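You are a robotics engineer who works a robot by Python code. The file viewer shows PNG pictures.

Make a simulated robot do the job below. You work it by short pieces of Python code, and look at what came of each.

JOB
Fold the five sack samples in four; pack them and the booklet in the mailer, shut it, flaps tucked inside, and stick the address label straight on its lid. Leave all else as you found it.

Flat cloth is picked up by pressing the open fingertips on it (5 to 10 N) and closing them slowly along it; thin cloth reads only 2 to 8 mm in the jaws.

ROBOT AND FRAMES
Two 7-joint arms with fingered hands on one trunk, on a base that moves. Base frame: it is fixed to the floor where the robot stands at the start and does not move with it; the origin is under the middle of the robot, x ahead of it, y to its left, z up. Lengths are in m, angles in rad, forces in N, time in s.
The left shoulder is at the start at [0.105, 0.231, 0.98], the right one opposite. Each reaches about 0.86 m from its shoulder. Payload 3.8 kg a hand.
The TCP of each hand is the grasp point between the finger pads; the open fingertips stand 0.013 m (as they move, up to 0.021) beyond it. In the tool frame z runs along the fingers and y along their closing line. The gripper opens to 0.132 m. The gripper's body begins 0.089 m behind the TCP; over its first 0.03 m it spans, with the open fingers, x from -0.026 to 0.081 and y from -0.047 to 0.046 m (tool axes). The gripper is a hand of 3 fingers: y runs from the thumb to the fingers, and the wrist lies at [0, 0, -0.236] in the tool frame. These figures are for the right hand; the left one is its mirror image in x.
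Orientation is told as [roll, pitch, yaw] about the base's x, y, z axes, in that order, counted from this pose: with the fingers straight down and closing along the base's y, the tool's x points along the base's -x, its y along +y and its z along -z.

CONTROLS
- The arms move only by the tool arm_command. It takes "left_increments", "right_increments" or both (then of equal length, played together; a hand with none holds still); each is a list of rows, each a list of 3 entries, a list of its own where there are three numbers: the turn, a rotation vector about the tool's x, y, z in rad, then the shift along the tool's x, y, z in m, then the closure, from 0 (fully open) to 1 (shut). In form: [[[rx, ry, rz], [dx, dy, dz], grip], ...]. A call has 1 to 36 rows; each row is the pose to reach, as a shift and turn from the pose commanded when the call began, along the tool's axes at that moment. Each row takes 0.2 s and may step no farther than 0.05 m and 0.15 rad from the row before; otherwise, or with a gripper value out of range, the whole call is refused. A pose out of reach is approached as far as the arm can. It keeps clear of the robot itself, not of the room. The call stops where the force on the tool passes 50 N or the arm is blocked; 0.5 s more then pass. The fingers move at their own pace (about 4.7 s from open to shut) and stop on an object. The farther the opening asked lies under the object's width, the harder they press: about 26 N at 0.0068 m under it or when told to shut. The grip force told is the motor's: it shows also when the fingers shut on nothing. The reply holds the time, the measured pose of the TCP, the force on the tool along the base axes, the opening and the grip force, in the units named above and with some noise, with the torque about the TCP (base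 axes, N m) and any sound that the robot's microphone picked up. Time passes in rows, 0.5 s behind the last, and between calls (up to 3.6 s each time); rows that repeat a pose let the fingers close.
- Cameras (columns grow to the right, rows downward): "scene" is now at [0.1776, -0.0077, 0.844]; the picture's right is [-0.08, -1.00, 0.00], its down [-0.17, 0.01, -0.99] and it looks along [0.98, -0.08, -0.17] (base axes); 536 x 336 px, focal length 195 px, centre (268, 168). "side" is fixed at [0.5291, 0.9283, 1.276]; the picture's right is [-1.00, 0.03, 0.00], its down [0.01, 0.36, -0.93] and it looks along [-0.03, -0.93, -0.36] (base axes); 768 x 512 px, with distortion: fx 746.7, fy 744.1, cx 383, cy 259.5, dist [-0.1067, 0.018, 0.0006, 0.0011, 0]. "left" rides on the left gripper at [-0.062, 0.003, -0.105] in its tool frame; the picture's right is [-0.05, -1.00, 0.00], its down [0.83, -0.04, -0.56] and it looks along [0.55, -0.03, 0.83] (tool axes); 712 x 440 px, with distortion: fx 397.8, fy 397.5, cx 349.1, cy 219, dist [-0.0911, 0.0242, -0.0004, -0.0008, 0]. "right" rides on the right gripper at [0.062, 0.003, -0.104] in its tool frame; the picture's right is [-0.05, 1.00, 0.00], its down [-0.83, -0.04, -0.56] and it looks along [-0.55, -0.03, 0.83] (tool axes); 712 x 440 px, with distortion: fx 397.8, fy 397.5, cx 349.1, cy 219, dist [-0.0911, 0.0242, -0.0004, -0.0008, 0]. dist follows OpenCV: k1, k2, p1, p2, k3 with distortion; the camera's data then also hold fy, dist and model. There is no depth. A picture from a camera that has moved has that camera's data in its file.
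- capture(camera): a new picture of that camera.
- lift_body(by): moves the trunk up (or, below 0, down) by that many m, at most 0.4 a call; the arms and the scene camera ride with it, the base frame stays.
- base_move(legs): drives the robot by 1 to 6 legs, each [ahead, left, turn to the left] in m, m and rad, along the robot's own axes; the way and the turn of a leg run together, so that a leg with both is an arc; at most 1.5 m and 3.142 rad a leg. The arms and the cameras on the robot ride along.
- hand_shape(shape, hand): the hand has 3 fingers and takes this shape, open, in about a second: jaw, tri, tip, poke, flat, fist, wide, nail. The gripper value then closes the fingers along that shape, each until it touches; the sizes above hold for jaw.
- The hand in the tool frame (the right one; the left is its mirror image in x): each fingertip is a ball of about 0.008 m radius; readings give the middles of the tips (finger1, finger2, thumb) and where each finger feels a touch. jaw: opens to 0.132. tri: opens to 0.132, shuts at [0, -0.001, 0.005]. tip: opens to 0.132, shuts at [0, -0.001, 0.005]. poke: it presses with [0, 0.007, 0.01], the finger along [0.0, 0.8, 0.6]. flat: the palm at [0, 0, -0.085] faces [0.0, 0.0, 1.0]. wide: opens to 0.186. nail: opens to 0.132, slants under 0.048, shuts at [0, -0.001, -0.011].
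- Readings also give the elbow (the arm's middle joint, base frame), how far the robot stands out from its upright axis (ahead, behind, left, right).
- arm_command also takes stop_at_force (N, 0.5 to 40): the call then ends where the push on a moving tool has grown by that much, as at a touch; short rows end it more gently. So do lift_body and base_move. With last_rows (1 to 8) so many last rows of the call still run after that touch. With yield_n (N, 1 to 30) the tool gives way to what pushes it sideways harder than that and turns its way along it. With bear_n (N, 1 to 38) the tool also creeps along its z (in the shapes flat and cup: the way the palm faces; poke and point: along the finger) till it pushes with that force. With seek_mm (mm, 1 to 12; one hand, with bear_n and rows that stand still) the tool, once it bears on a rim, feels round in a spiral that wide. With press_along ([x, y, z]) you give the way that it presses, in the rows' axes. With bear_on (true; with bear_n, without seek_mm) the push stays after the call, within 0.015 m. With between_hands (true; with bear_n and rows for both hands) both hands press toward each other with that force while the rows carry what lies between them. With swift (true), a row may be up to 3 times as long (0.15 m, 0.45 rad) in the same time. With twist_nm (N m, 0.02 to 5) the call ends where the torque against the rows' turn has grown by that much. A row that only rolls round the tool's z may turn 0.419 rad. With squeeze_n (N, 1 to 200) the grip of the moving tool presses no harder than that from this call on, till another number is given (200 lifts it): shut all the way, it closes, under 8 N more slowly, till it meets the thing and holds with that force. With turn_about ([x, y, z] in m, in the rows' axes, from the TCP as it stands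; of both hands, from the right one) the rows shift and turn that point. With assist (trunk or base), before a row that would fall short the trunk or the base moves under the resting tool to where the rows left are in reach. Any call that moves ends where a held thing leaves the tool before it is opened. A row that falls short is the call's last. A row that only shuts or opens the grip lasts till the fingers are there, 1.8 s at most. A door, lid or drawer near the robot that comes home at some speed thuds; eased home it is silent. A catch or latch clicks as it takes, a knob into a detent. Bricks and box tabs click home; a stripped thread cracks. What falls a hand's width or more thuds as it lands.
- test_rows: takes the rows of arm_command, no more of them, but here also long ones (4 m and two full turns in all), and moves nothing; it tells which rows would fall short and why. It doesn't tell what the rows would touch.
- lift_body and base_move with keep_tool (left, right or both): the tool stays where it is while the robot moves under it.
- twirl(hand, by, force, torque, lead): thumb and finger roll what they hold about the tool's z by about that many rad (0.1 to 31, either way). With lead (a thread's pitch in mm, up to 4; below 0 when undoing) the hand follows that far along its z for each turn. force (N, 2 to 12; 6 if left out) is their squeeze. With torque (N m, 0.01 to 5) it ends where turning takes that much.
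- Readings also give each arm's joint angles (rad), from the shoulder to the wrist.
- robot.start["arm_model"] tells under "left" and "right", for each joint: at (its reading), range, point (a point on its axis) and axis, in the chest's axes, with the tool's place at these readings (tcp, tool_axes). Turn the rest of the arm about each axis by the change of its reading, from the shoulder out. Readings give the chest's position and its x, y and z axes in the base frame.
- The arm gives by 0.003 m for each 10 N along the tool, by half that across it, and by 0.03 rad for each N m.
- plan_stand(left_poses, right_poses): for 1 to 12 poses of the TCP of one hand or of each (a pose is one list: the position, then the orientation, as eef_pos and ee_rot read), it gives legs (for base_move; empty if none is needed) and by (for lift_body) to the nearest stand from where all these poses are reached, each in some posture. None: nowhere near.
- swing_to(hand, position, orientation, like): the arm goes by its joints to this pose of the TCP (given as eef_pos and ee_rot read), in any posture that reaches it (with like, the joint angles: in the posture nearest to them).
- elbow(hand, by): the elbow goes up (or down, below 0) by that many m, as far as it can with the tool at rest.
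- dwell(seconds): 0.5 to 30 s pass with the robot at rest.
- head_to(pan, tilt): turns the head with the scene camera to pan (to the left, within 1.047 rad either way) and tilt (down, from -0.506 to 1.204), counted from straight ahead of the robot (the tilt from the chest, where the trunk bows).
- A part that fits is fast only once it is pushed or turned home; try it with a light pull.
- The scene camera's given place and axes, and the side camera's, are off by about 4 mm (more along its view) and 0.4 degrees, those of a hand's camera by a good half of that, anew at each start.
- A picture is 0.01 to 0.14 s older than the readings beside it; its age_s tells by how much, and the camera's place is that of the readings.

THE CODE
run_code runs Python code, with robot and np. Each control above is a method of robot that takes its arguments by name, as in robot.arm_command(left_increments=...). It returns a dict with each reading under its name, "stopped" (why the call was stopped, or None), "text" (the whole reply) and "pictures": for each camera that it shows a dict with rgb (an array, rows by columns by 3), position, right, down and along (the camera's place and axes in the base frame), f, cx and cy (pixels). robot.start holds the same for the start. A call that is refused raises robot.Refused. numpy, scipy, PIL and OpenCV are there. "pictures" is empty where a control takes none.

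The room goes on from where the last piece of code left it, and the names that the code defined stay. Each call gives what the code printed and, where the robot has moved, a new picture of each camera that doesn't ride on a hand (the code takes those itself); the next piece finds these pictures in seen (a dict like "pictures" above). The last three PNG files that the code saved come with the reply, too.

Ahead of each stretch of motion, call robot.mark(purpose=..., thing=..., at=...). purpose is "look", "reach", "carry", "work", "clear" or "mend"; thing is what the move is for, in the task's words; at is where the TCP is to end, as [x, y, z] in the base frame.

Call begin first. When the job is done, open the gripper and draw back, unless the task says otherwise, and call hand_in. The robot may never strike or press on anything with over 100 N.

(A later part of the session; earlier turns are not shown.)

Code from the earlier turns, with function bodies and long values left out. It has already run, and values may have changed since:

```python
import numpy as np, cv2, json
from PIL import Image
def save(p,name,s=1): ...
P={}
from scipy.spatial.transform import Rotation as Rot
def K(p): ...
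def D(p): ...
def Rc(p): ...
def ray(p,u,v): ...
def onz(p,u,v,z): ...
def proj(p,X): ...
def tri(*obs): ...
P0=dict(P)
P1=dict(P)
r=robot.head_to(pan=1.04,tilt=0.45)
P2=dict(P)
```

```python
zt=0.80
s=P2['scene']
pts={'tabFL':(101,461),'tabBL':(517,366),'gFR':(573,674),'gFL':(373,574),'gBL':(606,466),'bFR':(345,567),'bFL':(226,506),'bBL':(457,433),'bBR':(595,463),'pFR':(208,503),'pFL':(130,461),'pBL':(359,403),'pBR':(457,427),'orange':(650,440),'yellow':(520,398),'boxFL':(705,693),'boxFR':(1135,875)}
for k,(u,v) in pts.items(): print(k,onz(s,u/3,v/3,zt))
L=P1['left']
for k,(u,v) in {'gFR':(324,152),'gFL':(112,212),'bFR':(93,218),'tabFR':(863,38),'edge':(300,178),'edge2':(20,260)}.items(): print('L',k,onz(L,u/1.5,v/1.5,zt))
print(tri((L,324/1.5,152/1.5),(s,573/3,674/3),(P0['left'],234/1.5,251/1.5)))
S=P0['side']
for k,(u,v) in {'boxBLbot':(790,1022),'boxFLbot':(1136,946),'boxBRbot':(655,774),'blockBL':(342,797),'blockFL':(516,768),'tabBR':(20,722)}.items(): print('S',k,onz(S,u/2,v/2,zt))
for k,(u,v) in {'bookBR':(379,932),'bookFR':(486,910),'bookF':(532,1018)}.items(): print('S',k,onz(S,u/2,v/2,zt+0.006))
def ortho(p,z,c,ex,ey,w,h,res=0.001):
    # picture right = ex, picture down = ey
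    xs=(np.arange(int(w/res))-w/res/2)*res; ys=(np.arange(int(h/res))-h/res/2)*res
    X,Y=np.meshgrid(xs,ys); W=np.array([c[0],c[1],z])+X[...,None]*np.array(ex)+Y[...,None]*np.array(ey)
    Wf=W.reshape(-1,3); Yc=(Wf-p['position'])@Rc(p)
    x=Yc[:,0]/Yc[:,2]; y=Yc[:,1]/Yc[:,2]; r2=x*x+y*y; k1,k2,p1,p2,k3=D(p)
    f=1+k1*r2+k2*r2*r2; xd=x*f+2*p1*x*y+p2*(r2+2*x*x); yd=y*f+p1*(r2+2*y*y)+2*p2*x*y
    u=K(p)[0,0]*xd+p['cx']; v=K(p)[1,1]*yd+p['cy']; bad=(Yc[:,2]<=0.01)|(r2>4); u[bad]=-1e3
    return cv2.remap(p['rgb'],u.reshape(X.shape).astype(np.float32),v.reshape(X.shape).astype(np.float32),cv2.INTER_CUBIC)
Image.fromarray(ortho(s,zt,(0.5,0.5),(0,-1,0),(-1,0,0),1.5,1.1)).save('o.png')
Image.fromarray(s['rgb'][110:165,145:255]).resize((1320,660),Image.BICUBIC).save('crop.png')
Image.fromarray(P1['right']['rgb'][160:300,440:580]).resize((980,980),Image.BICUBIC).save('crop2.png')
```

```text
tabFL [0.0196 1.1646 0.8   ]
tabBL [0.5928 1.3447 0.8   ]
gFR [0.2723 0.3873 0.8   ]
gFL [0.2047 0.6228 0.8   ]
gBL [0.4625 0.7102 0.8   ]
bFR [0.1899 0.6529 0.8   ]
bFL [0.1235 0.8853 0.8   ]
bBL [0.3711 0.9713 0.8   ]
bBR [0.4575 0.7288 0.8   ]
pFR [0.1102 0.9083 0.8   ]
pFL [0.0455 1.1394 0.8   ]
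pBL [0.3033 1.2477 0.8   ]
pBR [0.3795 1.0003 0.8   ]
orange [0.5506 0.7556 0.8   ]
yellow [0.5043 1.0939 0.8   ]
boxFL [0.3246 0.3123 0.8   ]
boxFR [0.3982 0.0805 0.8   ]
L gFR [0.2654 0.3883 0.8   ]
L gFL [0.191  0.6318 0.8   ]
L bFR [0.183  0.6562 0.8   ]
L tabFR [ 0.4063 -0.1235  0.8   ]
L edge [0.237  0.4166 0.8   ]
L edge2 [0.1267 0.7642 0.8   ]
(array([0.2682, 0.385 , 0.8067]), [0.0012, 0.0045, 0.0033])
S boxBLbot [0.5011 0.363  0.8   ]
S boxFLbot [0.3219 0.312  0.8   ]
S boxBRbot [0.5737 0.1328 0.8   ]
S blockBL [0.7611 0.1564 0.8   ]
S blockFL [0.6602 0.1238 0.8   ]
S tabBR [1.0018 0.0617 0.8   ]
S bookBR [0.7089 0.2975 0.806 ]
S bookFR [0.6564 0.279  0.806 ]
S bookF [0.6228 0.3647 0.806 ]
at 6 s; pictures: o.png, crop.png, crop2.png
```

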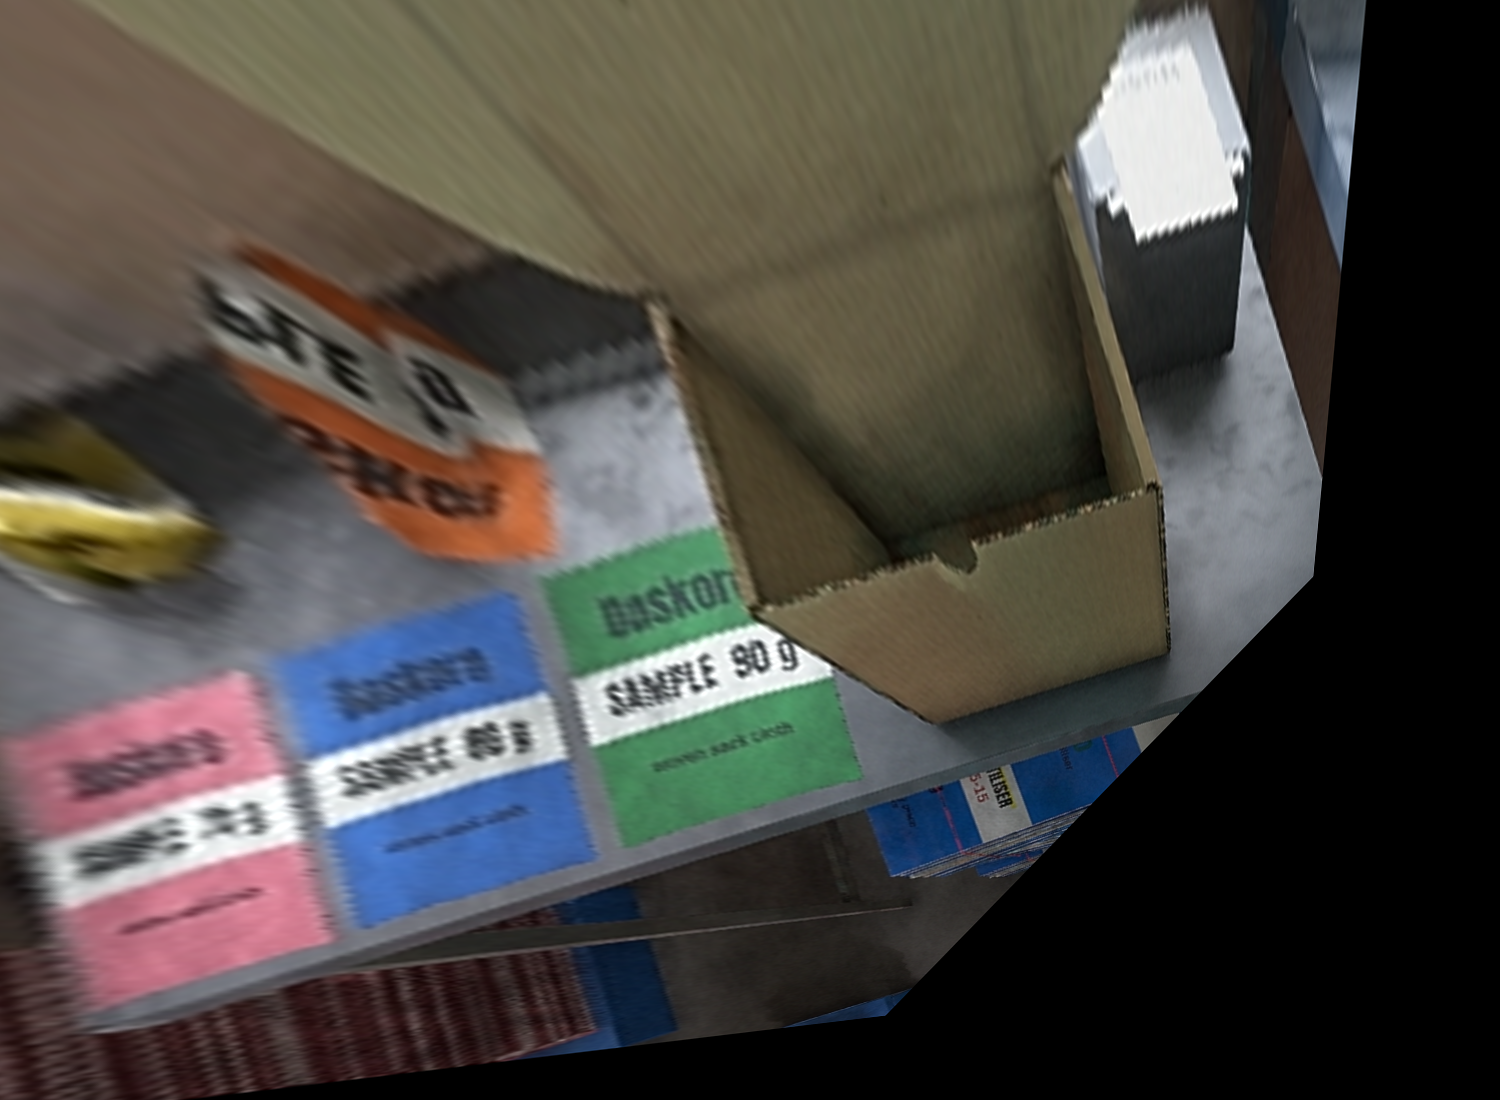

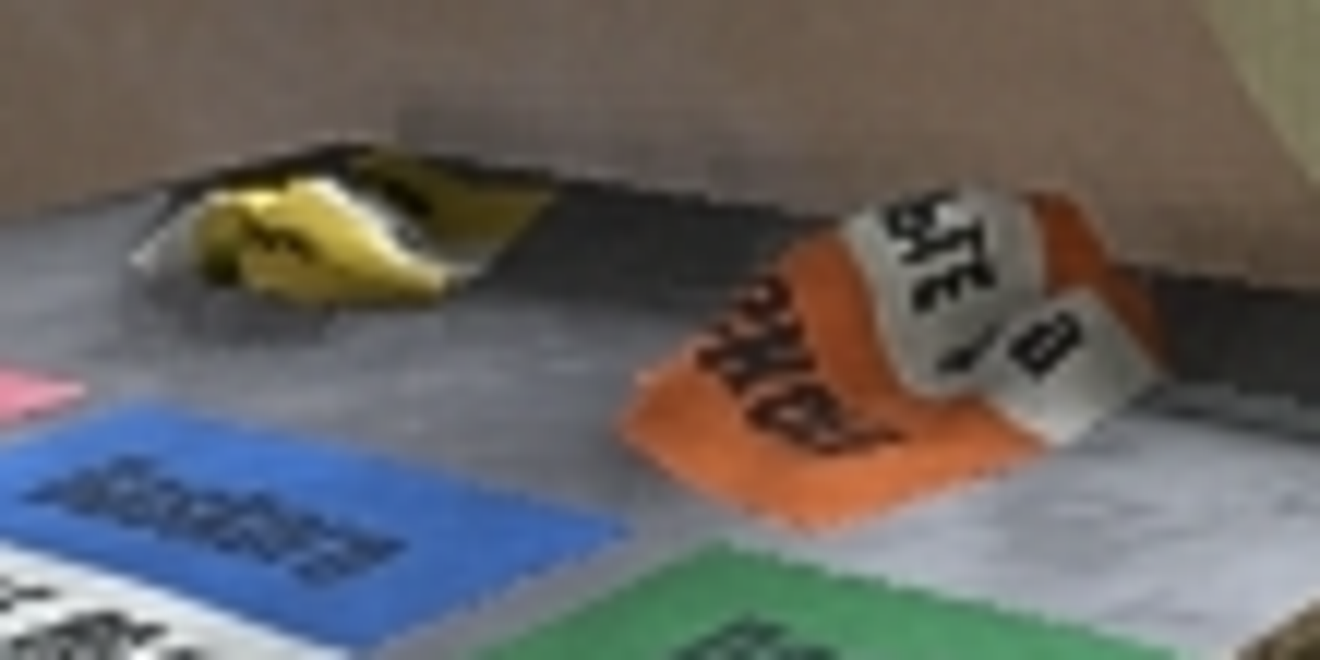

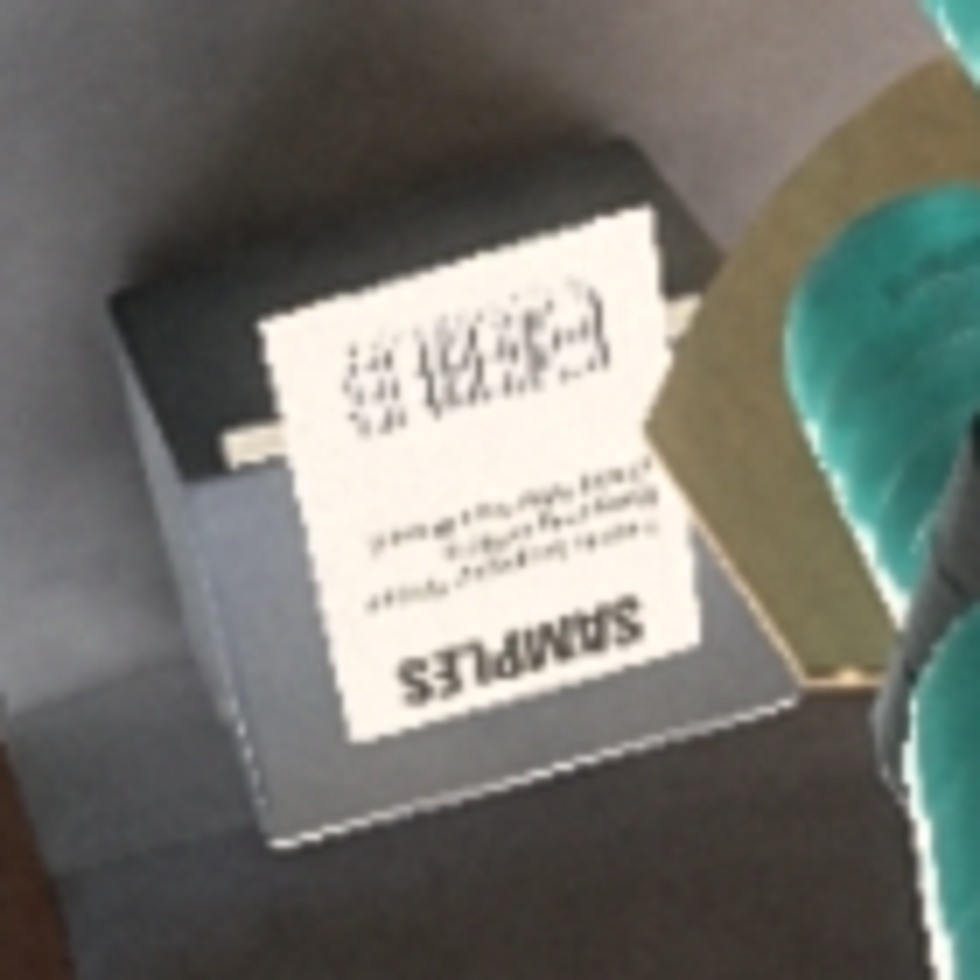

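```python
TH=0.295; O=np.array([0.405,-0.121,0.])
RT=Rot.from_euler('z',TH).as_matrix()
def toT(p): return (np.array(p,float)-O)@RT
def toB(p): return np.array(p,float)@RT.T+O
s1=P1['scene']; s2=P2['scene']; S=P0['side']; Rr=P1['right']; s0=P0['scene']
def tt(n,*o):
    X,e=tri(*o); print(n,toT(X),e); return toT(X)
tt('Lflap tip top',(S,889/2,632/2),(s1,470/2.5,177/2.5),(s2,727/3,250/3))
tt('Lflap tip bot',(S,884/2,779/2),(s1,481/2.5,246/2.5),(s2,731/3,318/3))
tt('lid TL',(S,789/2,430/2),(s1,574/2.5,110/2.5),(s2,854/3,179/3))
tt('lid TR',(s1,890/2.5,101/2.5),(s2,1269/3,163/3),(S,645/2,305/2))
tt('Rflap tip top',(S,603/2,341/2),(s1,1055/2.5,180/2.5),(s2,1520/3,266/3),(Rr,440+803/7,160+684/7))
tt('Rflap tip bot',(s1,1026/2.5,273/2.5),(s2,1461/3,393/3),(Rr,440+648/7,160+428/7),(s0,224,58))
tt('hinge L',(S,791/2,820/2),(s1,585/2.5,336/2.5),(s2,836/3,437/3))
tt('box FL top',(S,1158/2,755/2),(s1,451/2.5,430/2.5),(s2,688/3,535/3),(P0['left'],264/1.5,261/1.5),(P1['left'],366/1.5,134/1.5))
tt('box FR top',(S,940/2,566/2),(s1,869/2.5,501/2.5),(s2,1214/3,682/3),(P0['left'],791/1.5,137/1.5),(P1['left'],680/1.5,55/1.5))
for k,(u,v) in pts.items(): print(k,toT(onz(s2,u/3,v/3,0.803)))
for k,(u,v) in {'gFR':(324,152),'gFL':(112,212),'bFR':(93,218),'tabFR':(863,38),'edge':(300,178),'edge2':(20,260)}.items(): print('L',k,toT(onz(L,u/1.5,v/1.5,0.803)))
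print('foot', tri((P1['left'],556/1.5,125/1.5),(P0['left'],600/1.5,140/1.5))[0], onz(P1['left'],556/1.5,125/1.5,0.05),onz(P1['left'],648/1.5,130/1.5,0.05))
tt('stack corner',(s1,229/2.5,699/2.5),(s2,418/3,795/3))
for z in (0.3,0.4,0.5): print(toT(onz(s2,418/3,795/3,z)))
print('leg',toT(onz(s2,358/3,858/3,0)))
print(toT([0,0,0]), toT(P0['side']['position']), proj(s2,P0['side']['position']))
```

```text
Lflap tip top [0.2313 0.5327 1.0488] [0.0009, 0.0013, 0.0011]
Lflap tip bot [0.2349 0.537  0.9941] [0.0015, 0.0036, 0.0045]
lid TL [0.2334 0.4302 1.0939] [0.0006, 0.0002, 0.0004]
lid TR [0.2359 0.2068 1.0953] [0.0007, 0.0001, 0.0006]
Rflap tip top [0.2345 0.1051 1.0515] [0.0029, 0.0029, 0.0026, 0.0058]
Rflap tip bot [0.229  0.1051 0.9947] [0.0025, 0.002, 0.007, 0.0038]
hinge L [0.2337 0.438  0.9147] [0.0004, 0.0004, 0.0008]
box FL top [0.0467 0.4409 0.916 ] [0.0025, 0.0036, 0.0033, 0.0053, 0.0035]
box FR top [0.0469 0.195  0.9172] [0.0041, 0.0009, 0.0016, 0.0029, 0.0021]
tabFL [0.0032 1.3299 0.803 ]
tabBL [0.5972 1.3355 0.803 ]
gFR [0.0188 0.5219 0.803 ]
gFL [0.0225 0.7641 0.803 ]
gBL [0.2915 0.7727 0.803 ]
bFR [0.0171 0.7968 0.803 ]
bFL [0.0211 1.0358 0.803 ]
bBL [0.2801 1.046  0.803 ]
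bBR [0.2921 0.7917 0.803 ]
pFR [0.0151 1.0614 0.803 ]
pFL [0.0204 1.2986 0.803 ]
pBL [0.2955 1.3269 0.803 ]
pBR [0.2964 1.071  0.803 ]
orange [0.3879 0.7903 0.803 ]
yellow [0.4414 1.1237 0.803 ]
boxFL [0.0467 0.4358 0.803 ]
boxFR [0.0496 0.1954 0.803 ]
L gFR [0.0152 0.5267 0.803 ]
L gFL [0.0147 0.7801 0.803 ]
L bFR [0.0142 0.8056 0.803 ]
L tabFR [ 0.0013 -0.0013  0.803 ]
L edge [-0.0037  0.5618  0.803 ]
L edge2 [-0.0082  0.9247  0.803 ]
foot [0.3342 0.154  0.8257] [0.1147 0.1023 0.05  ] [ 0.1169 -0.1043  0.05  ]
stack corner [0.0269 0.8765 0.4567] [0.0001, 0.0001]
[0.0764 1.0374 0.3   ]
[0.0447 0.9347 0.4   ]
[0.0131 0.832  0.5   ]
leg [0.0391 1.3101 0.    ]
[-0.3523  0.2335  0.    ] [0.4238 0.9679 1.276 ] [[170.0135   8.613 ]]
at 6 s; pictures: none, as the robot has not moved
```

```python
ex=toB([0,-1,0])-O; ey=toB([-1,0,0])-O
def orthoT(p,z,X0,X1,Y0,Y1,res=0.001,grid=0.05,lab=2):
    c=toB([(X0+X1)/2,(Y0+Y1)/2,0]); im=ortho(p,z,c,ex,ey,Y1-Y0,X1-X0,res).copy()
    if grid:
        for k in range(int(np.ceil(Y0/grid)),int(Y1/grid)+1):
            u=int(round((Y1-k*grid)/res))
            if k%lab==0: cv2.putText(im,'%.2f'%(k*grid),(u-18,12),0,0.45,(255,255,0),1)
            for j in range(int(np.ceil(X0/grid)),int(X1/grid)+1):
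                v=int(round((X1-j*grid)/res)); cv2.drawMarker(im,(u,v),(255,0,0) if (k%lab==0 and j%lab==0) else (255,255,255),cv2.MARKER_CROSS,7,1)
        for j in range(int(np.ceil(X0/grid)),int(X1/grid)+1):
            if j%lab==0: cv2.putText(im,'%.2f'%(j*grid),(2,int(round((X1-j*grid)/res))+4),0,0.45,(255,255,0),1)
    return im
Image.fromarray(orthoT(P1['left'],0.08,-1.5,0.4,-0.5,2.0,0.002,0.1,5)).save('o.png')
Image.fromarray(orthoT(s2,0.08,-0.8,0.8,-0.2,2.4,0.002,0.1,5)).save('o2.png')
print(tt('pallet',(P1['left'],290/1.5,505/1.5),(P0['left'],268/1.5,565/1.5)))
```

```text
pallet [-1.1461  1.3657  0.1388] [0.0013, 0.0013]
[-1.1461  1.3657  0.1388]
at 6 s; pictures: o.png, o2.png
```

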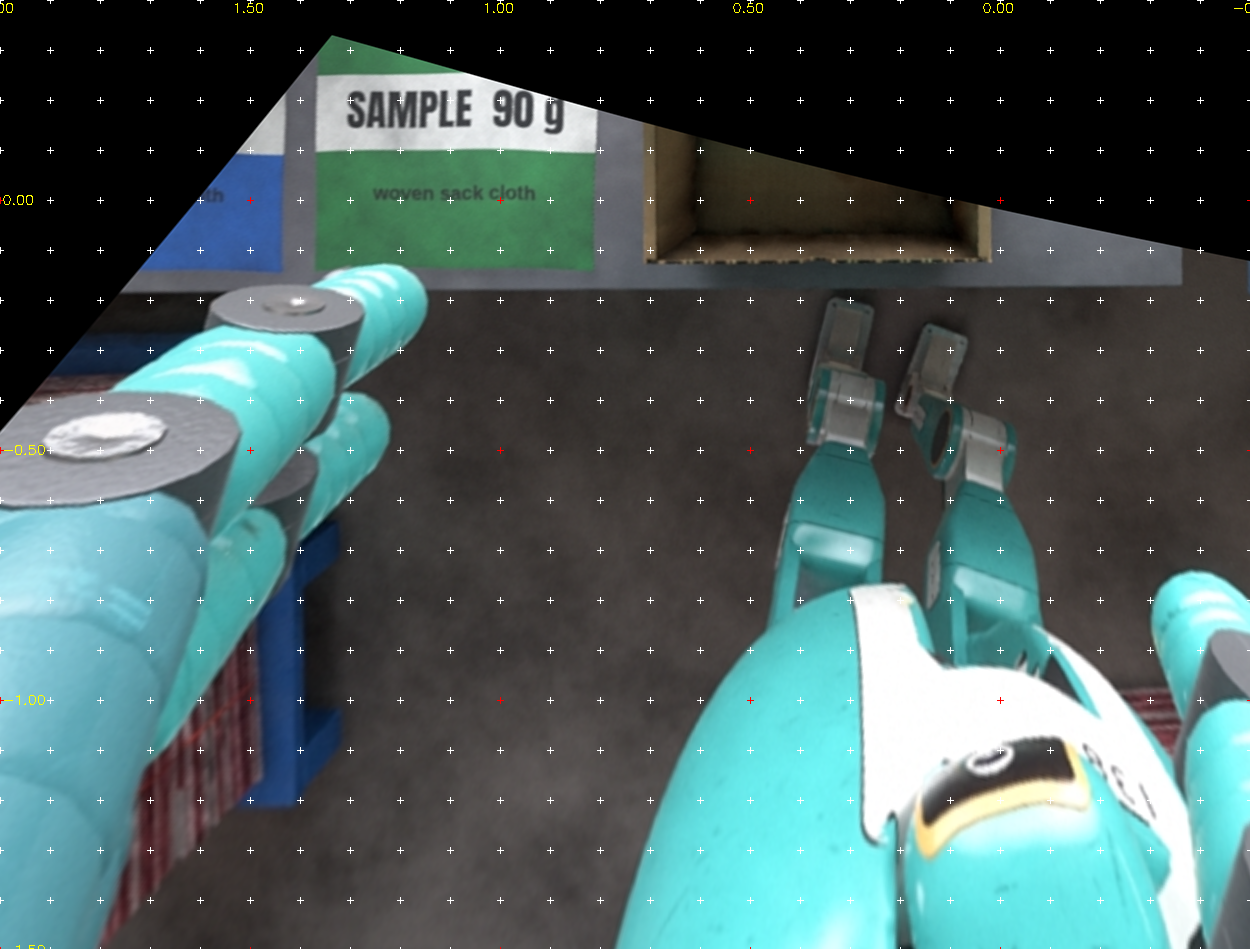

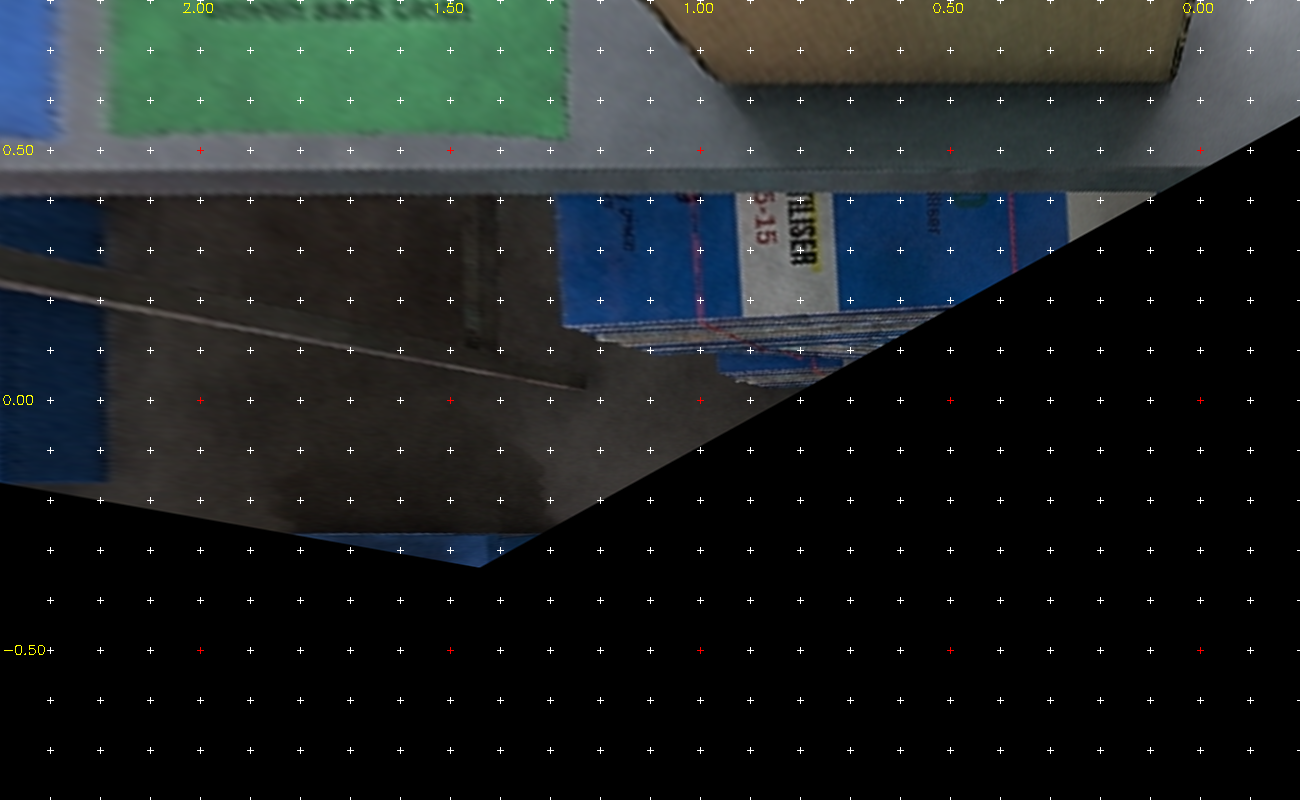

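```python
from scipy.interpolate import PchipInterpolator
from scipy.spatial.transform import Slerp
R0=np.diag([-1.,1,-1])
ST=dict(r)
def upd(r):
    global ST
    ST={**ST,**{k:v for k,v in r.items()}}
    return r
def Rof(e): return Rot.from_euler('xyz',e).as_matrix()@R0
def eul(R): return Rot.from_matrix(R@R0.T).as_euler('xyz')
def pose(h):  # table frame
    return toT(ST[h+'_eef_pos']), RT.T@Rof(ST[h+'_ee_rot'])
def ori(yaw=0,px=0,py=0):
    # yaw in deg; then fingers tipped toward +X by px deg and toward +Y by py deg (table frame)
    return Rot.from_rotvec(np.radians([py,-px,0])).as_matrix()@Rot.from_euler('z',yaw,degrees=True).as_matrix()@R0
G={'left':0.,'right':0.}
def gw(w): return float(np.clip(1-w/0.132,0,1))
def stat(hs=('left','right')):
    if ST.get('stopped'): print('STOPPED:',ST['stopped'])
    for h in hs:
        p,R=pose(h)
        print(h,'p',p,'rot',np.degrees(eul(R)).round(1),'F',(np.array(ST[h+'_force'])@RT).round(1),'w',ST[h+'_grip_width'],'ff',ST[h+'_finger_force'],'q',np.round(ST[h+'_joint angles'],2))
    known=('t:','left_','right_','trunk','robot x','stands','chest','head pan')
    for l in ST['text'].split('\n'):
        if not l.startswith(known) or 'touch' in l: print('  >',l)
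def baseT():
    x,y,a=ST['robot x, y, heading']; p=toT([x,y,0]); return np.array([p[0],p[1],a-TH])
def drive(X,Y,a=0,**kw):
    b=baseT(); d=Rot.from_euler('z',-b[2]).apply([X-b[0],Y-b[1],0])[:2]; th=a-b[2]
    if abs(th)>1e-4:
        V=np.array([[np.sin(th),-(1-np.cos(th))],[1-np.cos(th),np.sin(th)]])/th; d=np.linalg.solve(V,d)
    upd(robot.base_move(legs=[[float(d[0]),float(d[1]),float(th)]],**kw)); print('base',baseT(),ST['stopped'])
def plan(wps,v=0.2,w=0.6,ease=True,nmin=2):
    # wps: {hand:[(pos,R,grip),...]} same count; returns {hand:[(pos,R,g)]} one per row
    hs=list(wps); n=len(wps[hs[0]]); full={}
    for h in hs:
        p,R=pose(h); seq=[(p,R,G[h])]
        for (a,b,c) in wps[h]:
            seq.append((seq[-1][0] if a is None else np.array(a,float),seq[-1][1] if b is None else b,seq[-1][2] if c is None else c))
        full[h]=seq
    vs=v if np.ndim(v) else [v]*n
    dt=[max(max(np.linalg.norm(full[h][i+1][0]-full[h][i][0])/vs[i],Rot.from_matrix(full[h][i][1].T@full[h][i+1][1]).magnitude()/w,0.05) for h in hs) for i in range(n)]
    t=np.r_[0,np.cumsum(dt)]
    N=max(nmin,int(np.ceil(t[-1]/0.2))+(1 if ease else 0))
    while True:
        st=np.ones(N)
        if ease and N>3: st[0]=st[-1]=0.5
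        ts=np.minimum(np.cumsum(st)/st.sum()*t[-1],t[-1]); out={}; ok=True
        for h in hs:
            Pp=PchipInterpolator(t,np.array([s[0] for s in full[h]]))(ts)
            Rs=Slerp(t,Rot.from_matrix([s[1] for s in full[h]]))(ts).as_matrix()
            gs=np.interp(ts,t,[s[2] for s in full[h]])
            out[h]=list(zip(Pp,Rs,gs)); pp,Rp=full[h][0][:2]
            for a,b,c in out[h]:
                if np.linalg.norm(a-pp)>0.049 or Rot.from_matrix(Rp.T@b).magnitude()>0.146: ok=False
                pp,Rp=a,b
        if ok: return out
        N+=1
def rows(h,seq):
    p,R=pose(h)
    return [[Rot.from_matrix(R.T@b).as_rotvec().tolist(),(R.T@(a-p)).tolist(),float(np.clip(c,0,1))] for a,b,c in seq]
def run(seqs,test=False,**kw):
    n=len(next(iter(seqs.values())))
    if test:
        r=robot.test_rows(**{h+'_increments':rows(h,s[:36]) for h,s in seqs.items()}); print(r['text']); return r
    for i in range(0,n,36):
        r=upd(robot.arm_command(**{h+'_increments':rows(h,s[i:i+36]) for h,s in seqs.items()},**kw))
        for h,s in seqs.items(): G[h]=s[i:i+36][-1][2]
        if r['stopped']: break
    return r
def move(left=None,right=None,v=0.2,w=0.6,test=False,hold=0,**kw):
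    wps={h:x for h,x in (('left',left),('right',right)) if x is not None}
    s=plan(wps,v,w)
    for h in s: s[h]+= [s[h][-1]]*hold
    return run(s,test,**kw)
def mark(purpose,thing,at): robot.mark(purpose=purpose,thing=thing,at=[float(x) for x in toB(at)])
def cap(c): 
    P[c]=robot.capture(camera=c)['pictures'][c]; return P[c]
print(pose('left'),pose('right'),baseT())
mark('reach','blue sack sample',[0.29,0.92,0.82])
drive(-0.31,0.92,0)
upd(robot.lift_body(by=-0.07))
upd(robot.head_to(pan=0.0,tilt=0.5))
print(ST['text'])
for c in ['scene','left','right']: cap(c)
P3=dict(P)
save(P['scene'],'scene.png',3)
save(P['left'],'left.png',1.5)
save(P['right'],'right.png',1.5)
```

```text
(array([0.0795, 0.308 , 1.2878]), array([[-0.9585,  0.285 ,  0.0053],
       [ 0.285 ,  0.9585, -0.0068],
       [-0.007 , -0.005 , -1.    ]])) (array([ 0.0095, -0.0145,  1.2264]), array([[-0.9574,  0.2888,  0.0026],
       [ 0.2888,  0.9573,  0.0086],
       [ 0.    ,  0.009 , -1.    ]])) [-0.356   0.2355 -0.289 ]
base [-0.3033  0.8866 -0.005 ] None
t: 14.7
left_eef_pos: [0.1704, 0.9422, 1.2186]
left_ee_rot: [-0.006, -0.009, 0.298]
left_force: [0.0, -0.2, 0.0]
left_wrist_torque: [0.03, 0.0, 0.01]
left_grip_width: 0.132
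left_finger_force: 0.0
left_shape: jaw
left_fingertips: [[-0.0126, 0.0742, 0.0048], [0.0115, 0.0746, 0.0049], [-0.0001, -0.0748, 0.0039]]
left_joint angles: [2.557, 1.297, -1.288, 1.696, -0.892, 2.012, -0.424]
left_elbow: [-0.02, 1.123, 1.309]
right_eef_pos: [0.2916, 0.6351, 1.1569]
right_ee_rot: [0.008, -0.003, 0.295]
right_force: [0.2, -0.4, 0.3]
right_wrist_torque: [0.07, 0.04, 0.0]
right_grip_width: 0.132
right_finger_force: 0.1
right_shape: jaw
right_fingertips: [[0.0124, 0.0734, 0.0045], [-0.0124, 0.0744, 0.0053], [0.0004, -0.075, 0.0041]]
right_joint angles: [2.225, 1.075, -0.97, 1.737, 2.066, -2.011, -0.23]
right_elbow: [0.282, 0.3702, 1.252]
trunk travel left (down, up): [-0.408, 0.073]
robot x, y, heading: [-0.1429, 0.6388, 0.29]
stands out: [0.48, 0.28, 0.49, 0.46]
chest position: [-0.1174, 0.6497, 1.1082]
chest axes: [[0.882, 0.2662, -0.3888], [-0.289, 0.9573, 0.0], [0.3722, 0.1124, 0.9213]]
head pan, tilt: [0.002, 0.497]
at 15 s; pictures: scene, side, scene.png, left.png, right.png
```

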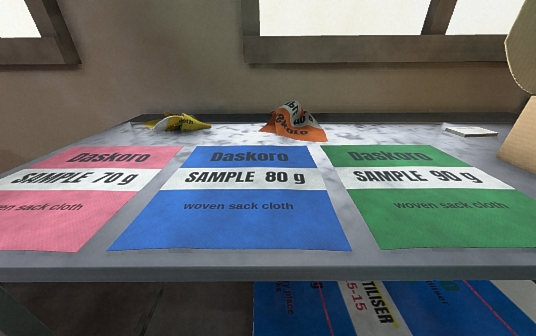

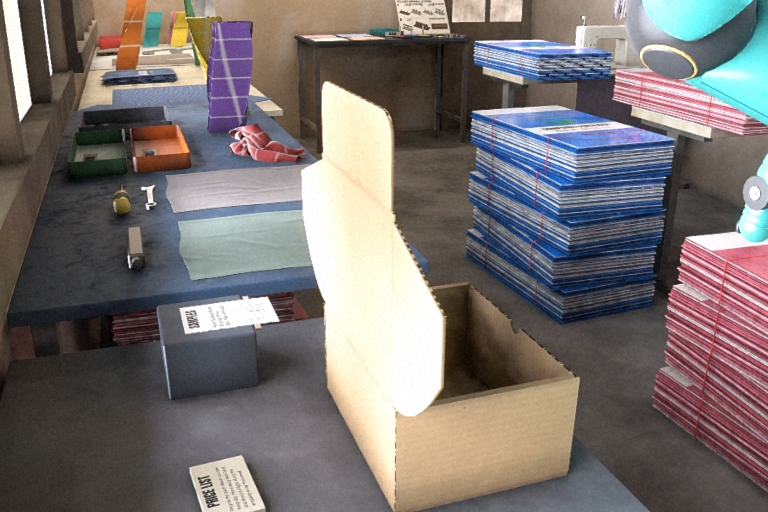

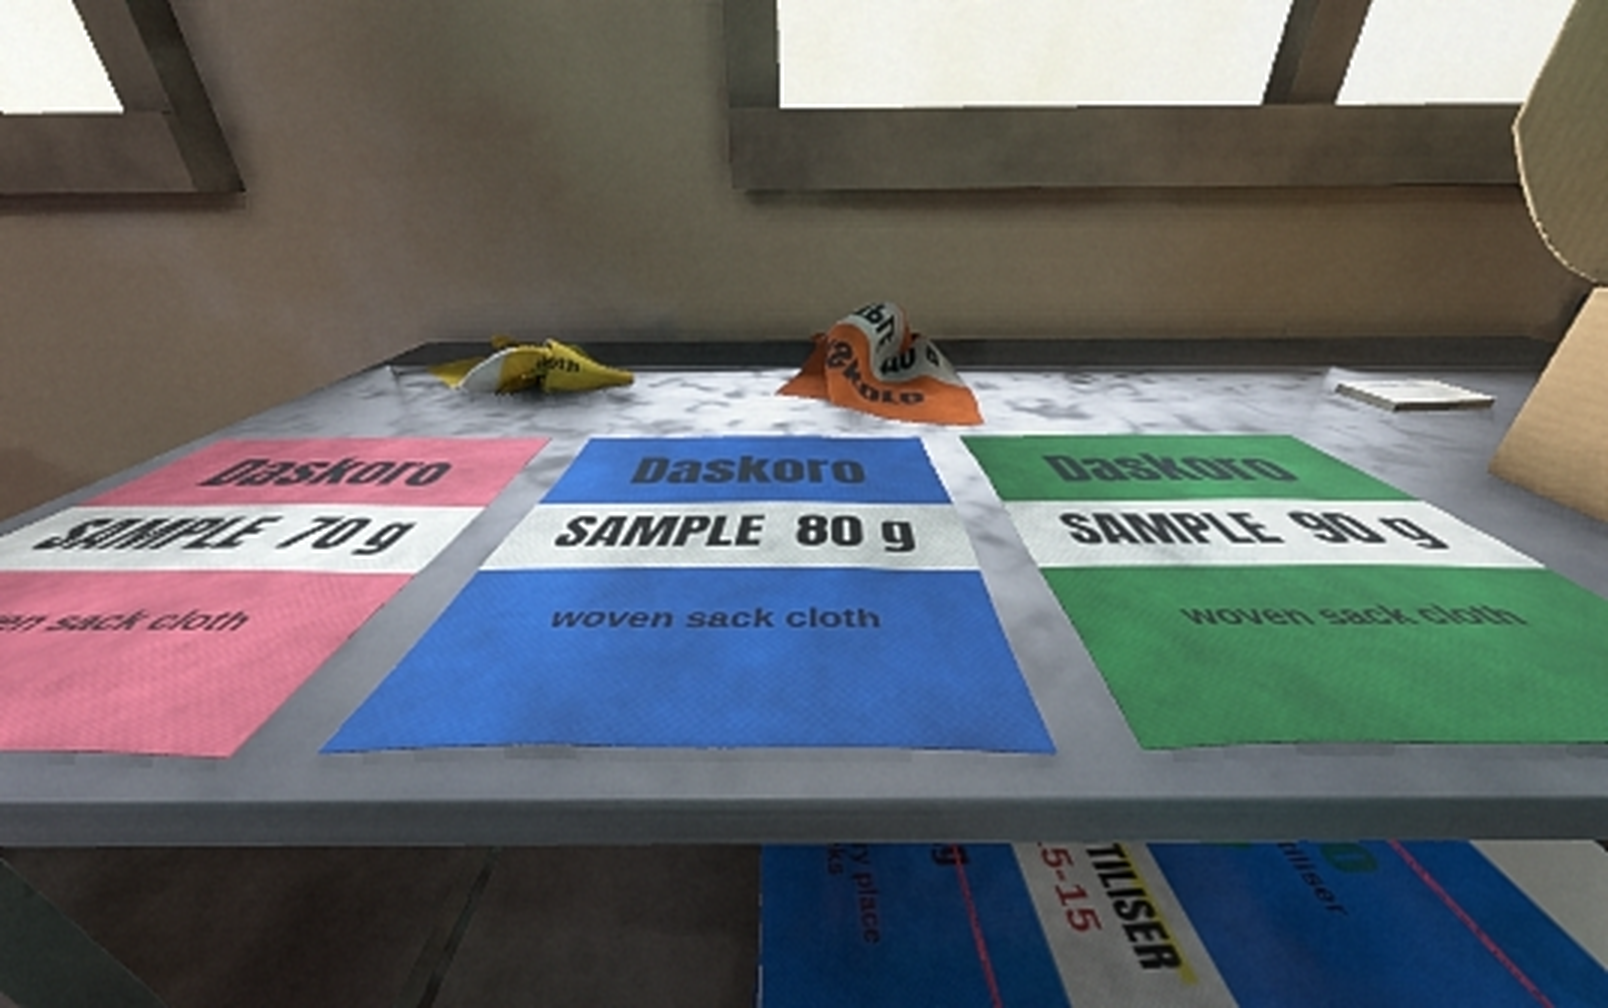

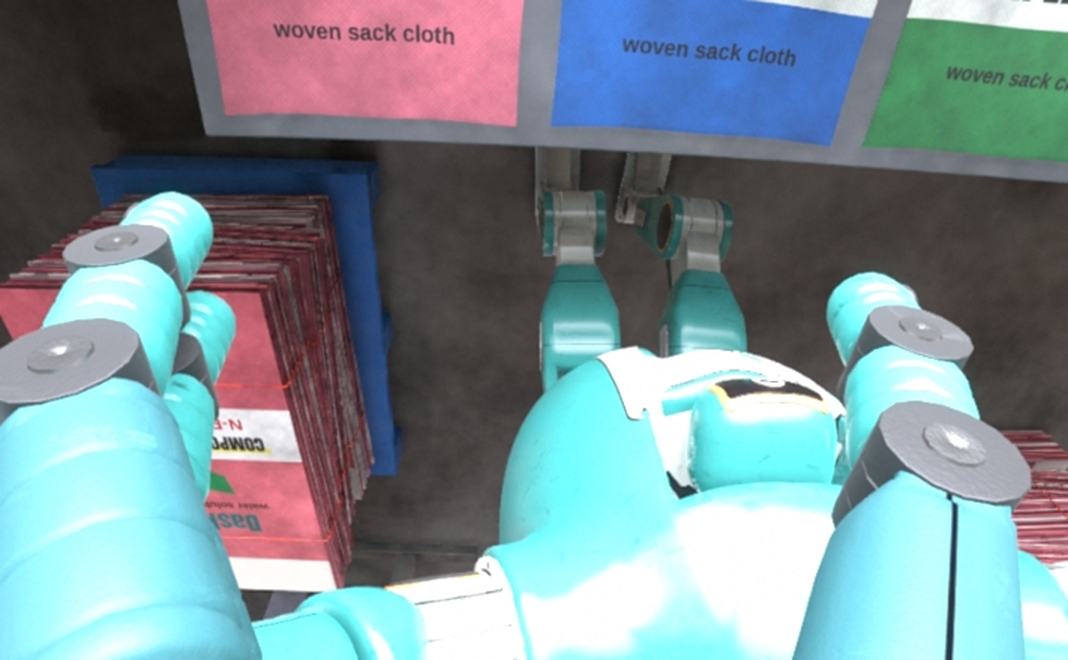

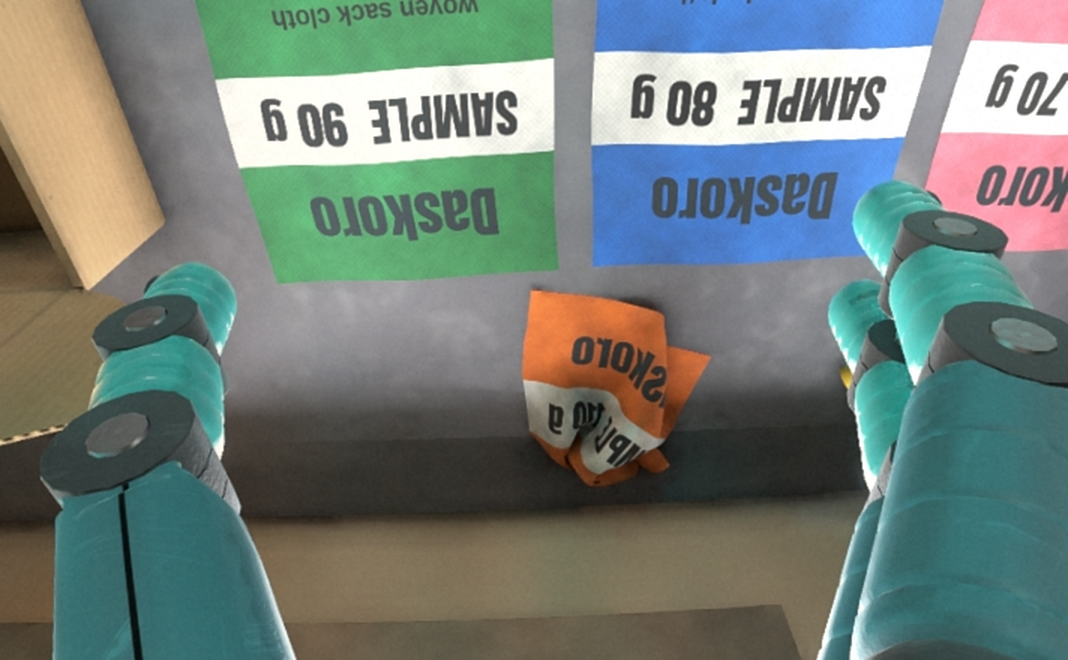

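```python
s=P3['scene'];L=P3['left'];Rr=P3['right']
tt('bFL',(s,318/3,752/3),(L,552/1.5,125/1.5))
tt('bFR',(s,1056/3,753/3),(L,831/1.5,144/1.5))
tt('gFL',(s,1142/3,749/3),(L,863/1.5,146/1.5))
tt('pFR',(s,233/3,757/3),(L,516/1.5,125/1.5))
tt('bBR',(s,919/3,437/3),(Rr,593/1.5,266/1.5))
tt('gBL',(s,959/3,436/3),(Rr,557/1.5,269/1.5))
tt('gBR',(s,1292/3,435/3),(Rr,279/1.5,283/1.5))
tt('orange c1',(s,984/3,423/3),(Rr,531/1.5,290/1.5))
tt('orange c2',(s,777/3,392/3),(Rr,711/1.5,355/1.5))
tt('orange top',(s,885/3,303/3),(Rr,606/1.5,474/1.5),(s2,675/3,378/3))
for n,u,v in (('bBL',591,438),('bBR',919,437),('pBR',551,438),('pBL',218,440)): print(n,toT(onz(s,u/3,v/3,0.803)))
Image.fromarray(orthoT(Rr,0.803,0,0.65,0.45,1.35)).save('o.png')
Image.fromarray(orthoT(s,0.803,-0.05,0.65,0.45,1.35)).save('o2.png')
Image.fromarray(orthoT(L,0.803,-0.05,0.2,0.45,1.35)).save('o3.png')
Rv=ori(90)
move(left=[([0.29,1.025,0.86],Rv,0.6),([0.29,1.025,0.82],Rv,0.6),([0.16,1.025,0.93],Rv,1),([0.03,1.025,0.82],Rv,1)],right=[([0.29,0.825,0.86],Rv,0.6),([0.29,0.825,0.82],Rv,0.6),([0.16,0.825,0.93],Rv,1),([0.03,0.825,0.82],Rv,1)],test=True);
```

```text
bFL [0.0167 1.0535 0.8008] [0.0014, 0.0014]
bFR [0.0168 0.8043 0.8019] [0.0009, 0.0009]
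gFL [0.0179 0.7748 0.8027] [0.0014, 0.0014]
pFR [0.0156 1.0837 0.7988] [0.0027, 0.0027]
bBR [0.2928 0.8072 0.8044] [0.0038, 0.0038]
gBL [0.2942 0.7765 0.8044] [0.0033, 0.0033]
gBR [0.2919 0.5313 0.8059] [0.0037, 0.0037]
orange c1 [0.312  0.7534 0.8078] [0.003, 0.003]
orange c2 [0.3922 0.9189 0.8083] [0.0059, 0.0059]
orange top [0.4809 0.8152 0.8677] [0.0049, 0.0057, 0.0036]
bBL [0.2905 1.0477 0.803 ]
bBR [0.2926 0.8035 0.803 ]
pBR [0.2905 1.0775 0.803 ]
pBL [0.2865 1.3217 0.803 ]
every row is in reach
left fingertips at the last pose, as now bent (base frame): [[0.061, 0.859, 0.815], [0.068, 0.836, 0.815], [0.207, 0.891, 0.816]]
right fingertips at the last pose, as now bent (base frame): [[0.125, 0.644, 0.815], [0.118, 0.667, 0.815], [0.264, 0.699, 0.816]]
at 15 s; pictures: scene, side, o.png, o2.png, o3.png
```

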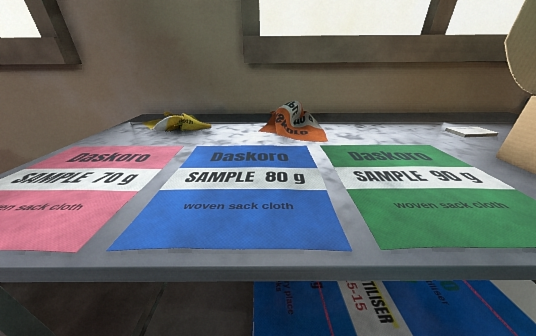

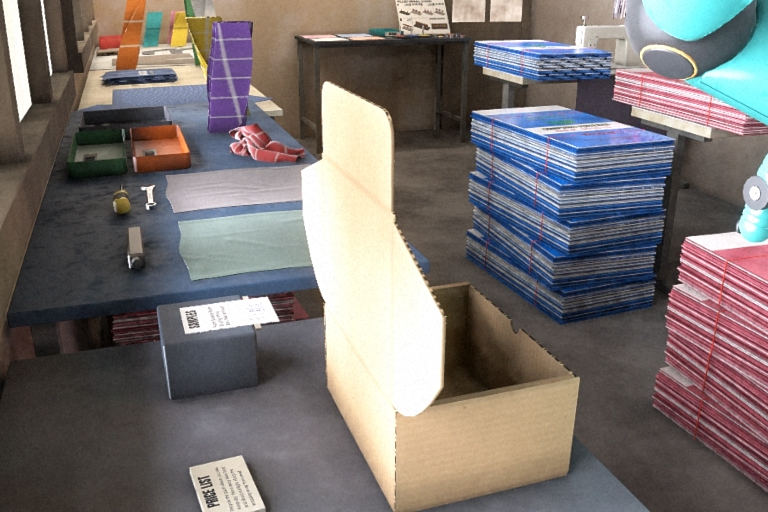

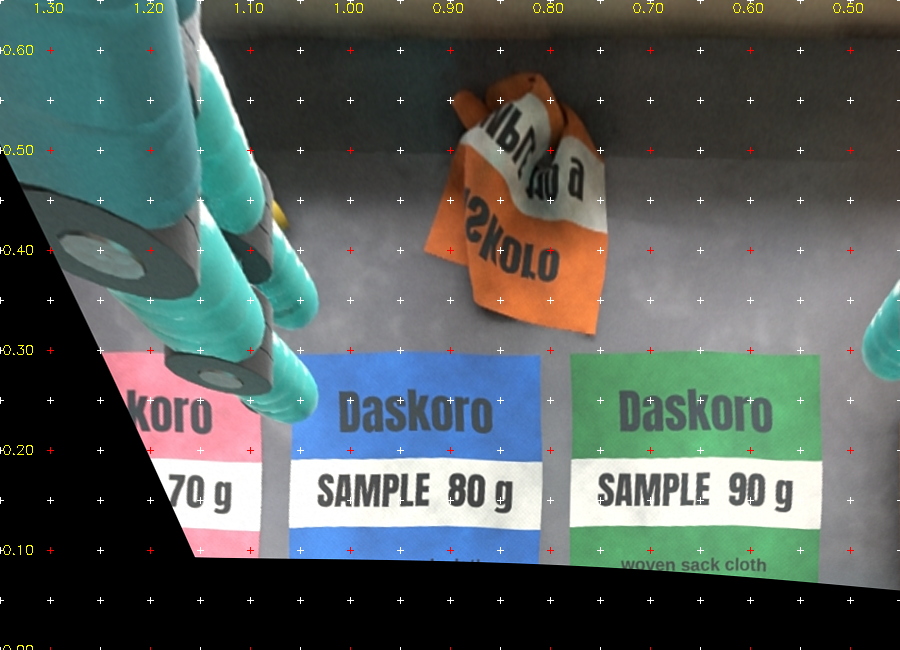

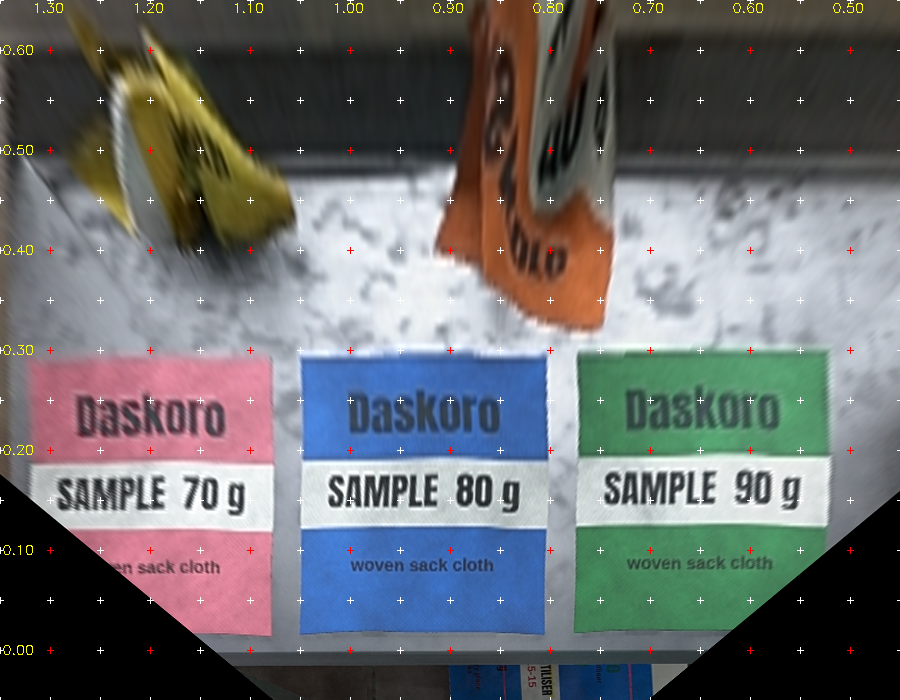

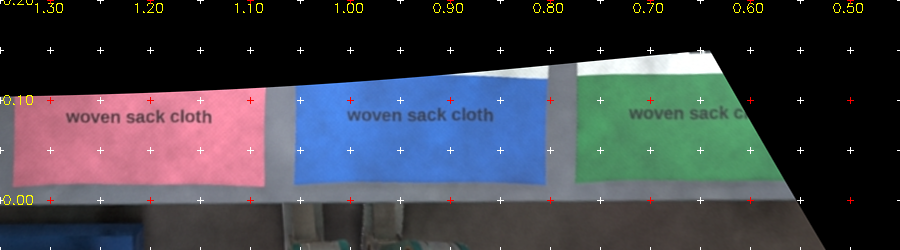

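```python
g0=gw(0.045)
mark('reach','blue sack sample, far corners',[0.257,0.93,0.82])
move(left=[([0.22,1.04,0.98],ori(70),g0),([0.257,1.026,0.838],Rv,g0)],right=[([0.22,0.81,0.98],ori(70),g0),([0.257,0.833,0.838],Rv,g0)])
stat(); print(ST['left_fingertips'],ST['right_fingertips'])
for c in ['left','right']: cap(c)
save(P['left'],'left.png',1.5)
save(P['right'],'right.png',1.5)
```

```text
left p [0.2564 1.0261 0.8374] rot [-0.   0.2 90.2] F [-0.2  0.1  0.1] w 0.0447 ff 0.0 q [ 2.02  0.9  -1.73  1.48 -1.34  1.22  0.95]
right p [0.2562 0.8332 0.8378] rot [ 0.2  0.1 89.8] F [-0.2 -0.4  0.3] w 0.0459 ff 0.1 q [ 1.86  0.69 -1.4   1.35  1.6  -1.44 -2.08]
  > left joints allow a turn about the tool's z of: [3.84, -2.094]
  > right joints allow a turn about the tool's z of: [5.061, -0.873]
[[-0.0119, 0.0305, 0.0053], [0.0112, 0.0295, 0.0045], [-0.0003, -0.0309, 0.004]] [[0.0122, 0.029, 0.005], [-0.0113, 0.0302, 0.005], [-0.0005, -0.0315, 0.0042]]
at 18 s; pictures: scene, side, left.png, right.png
```

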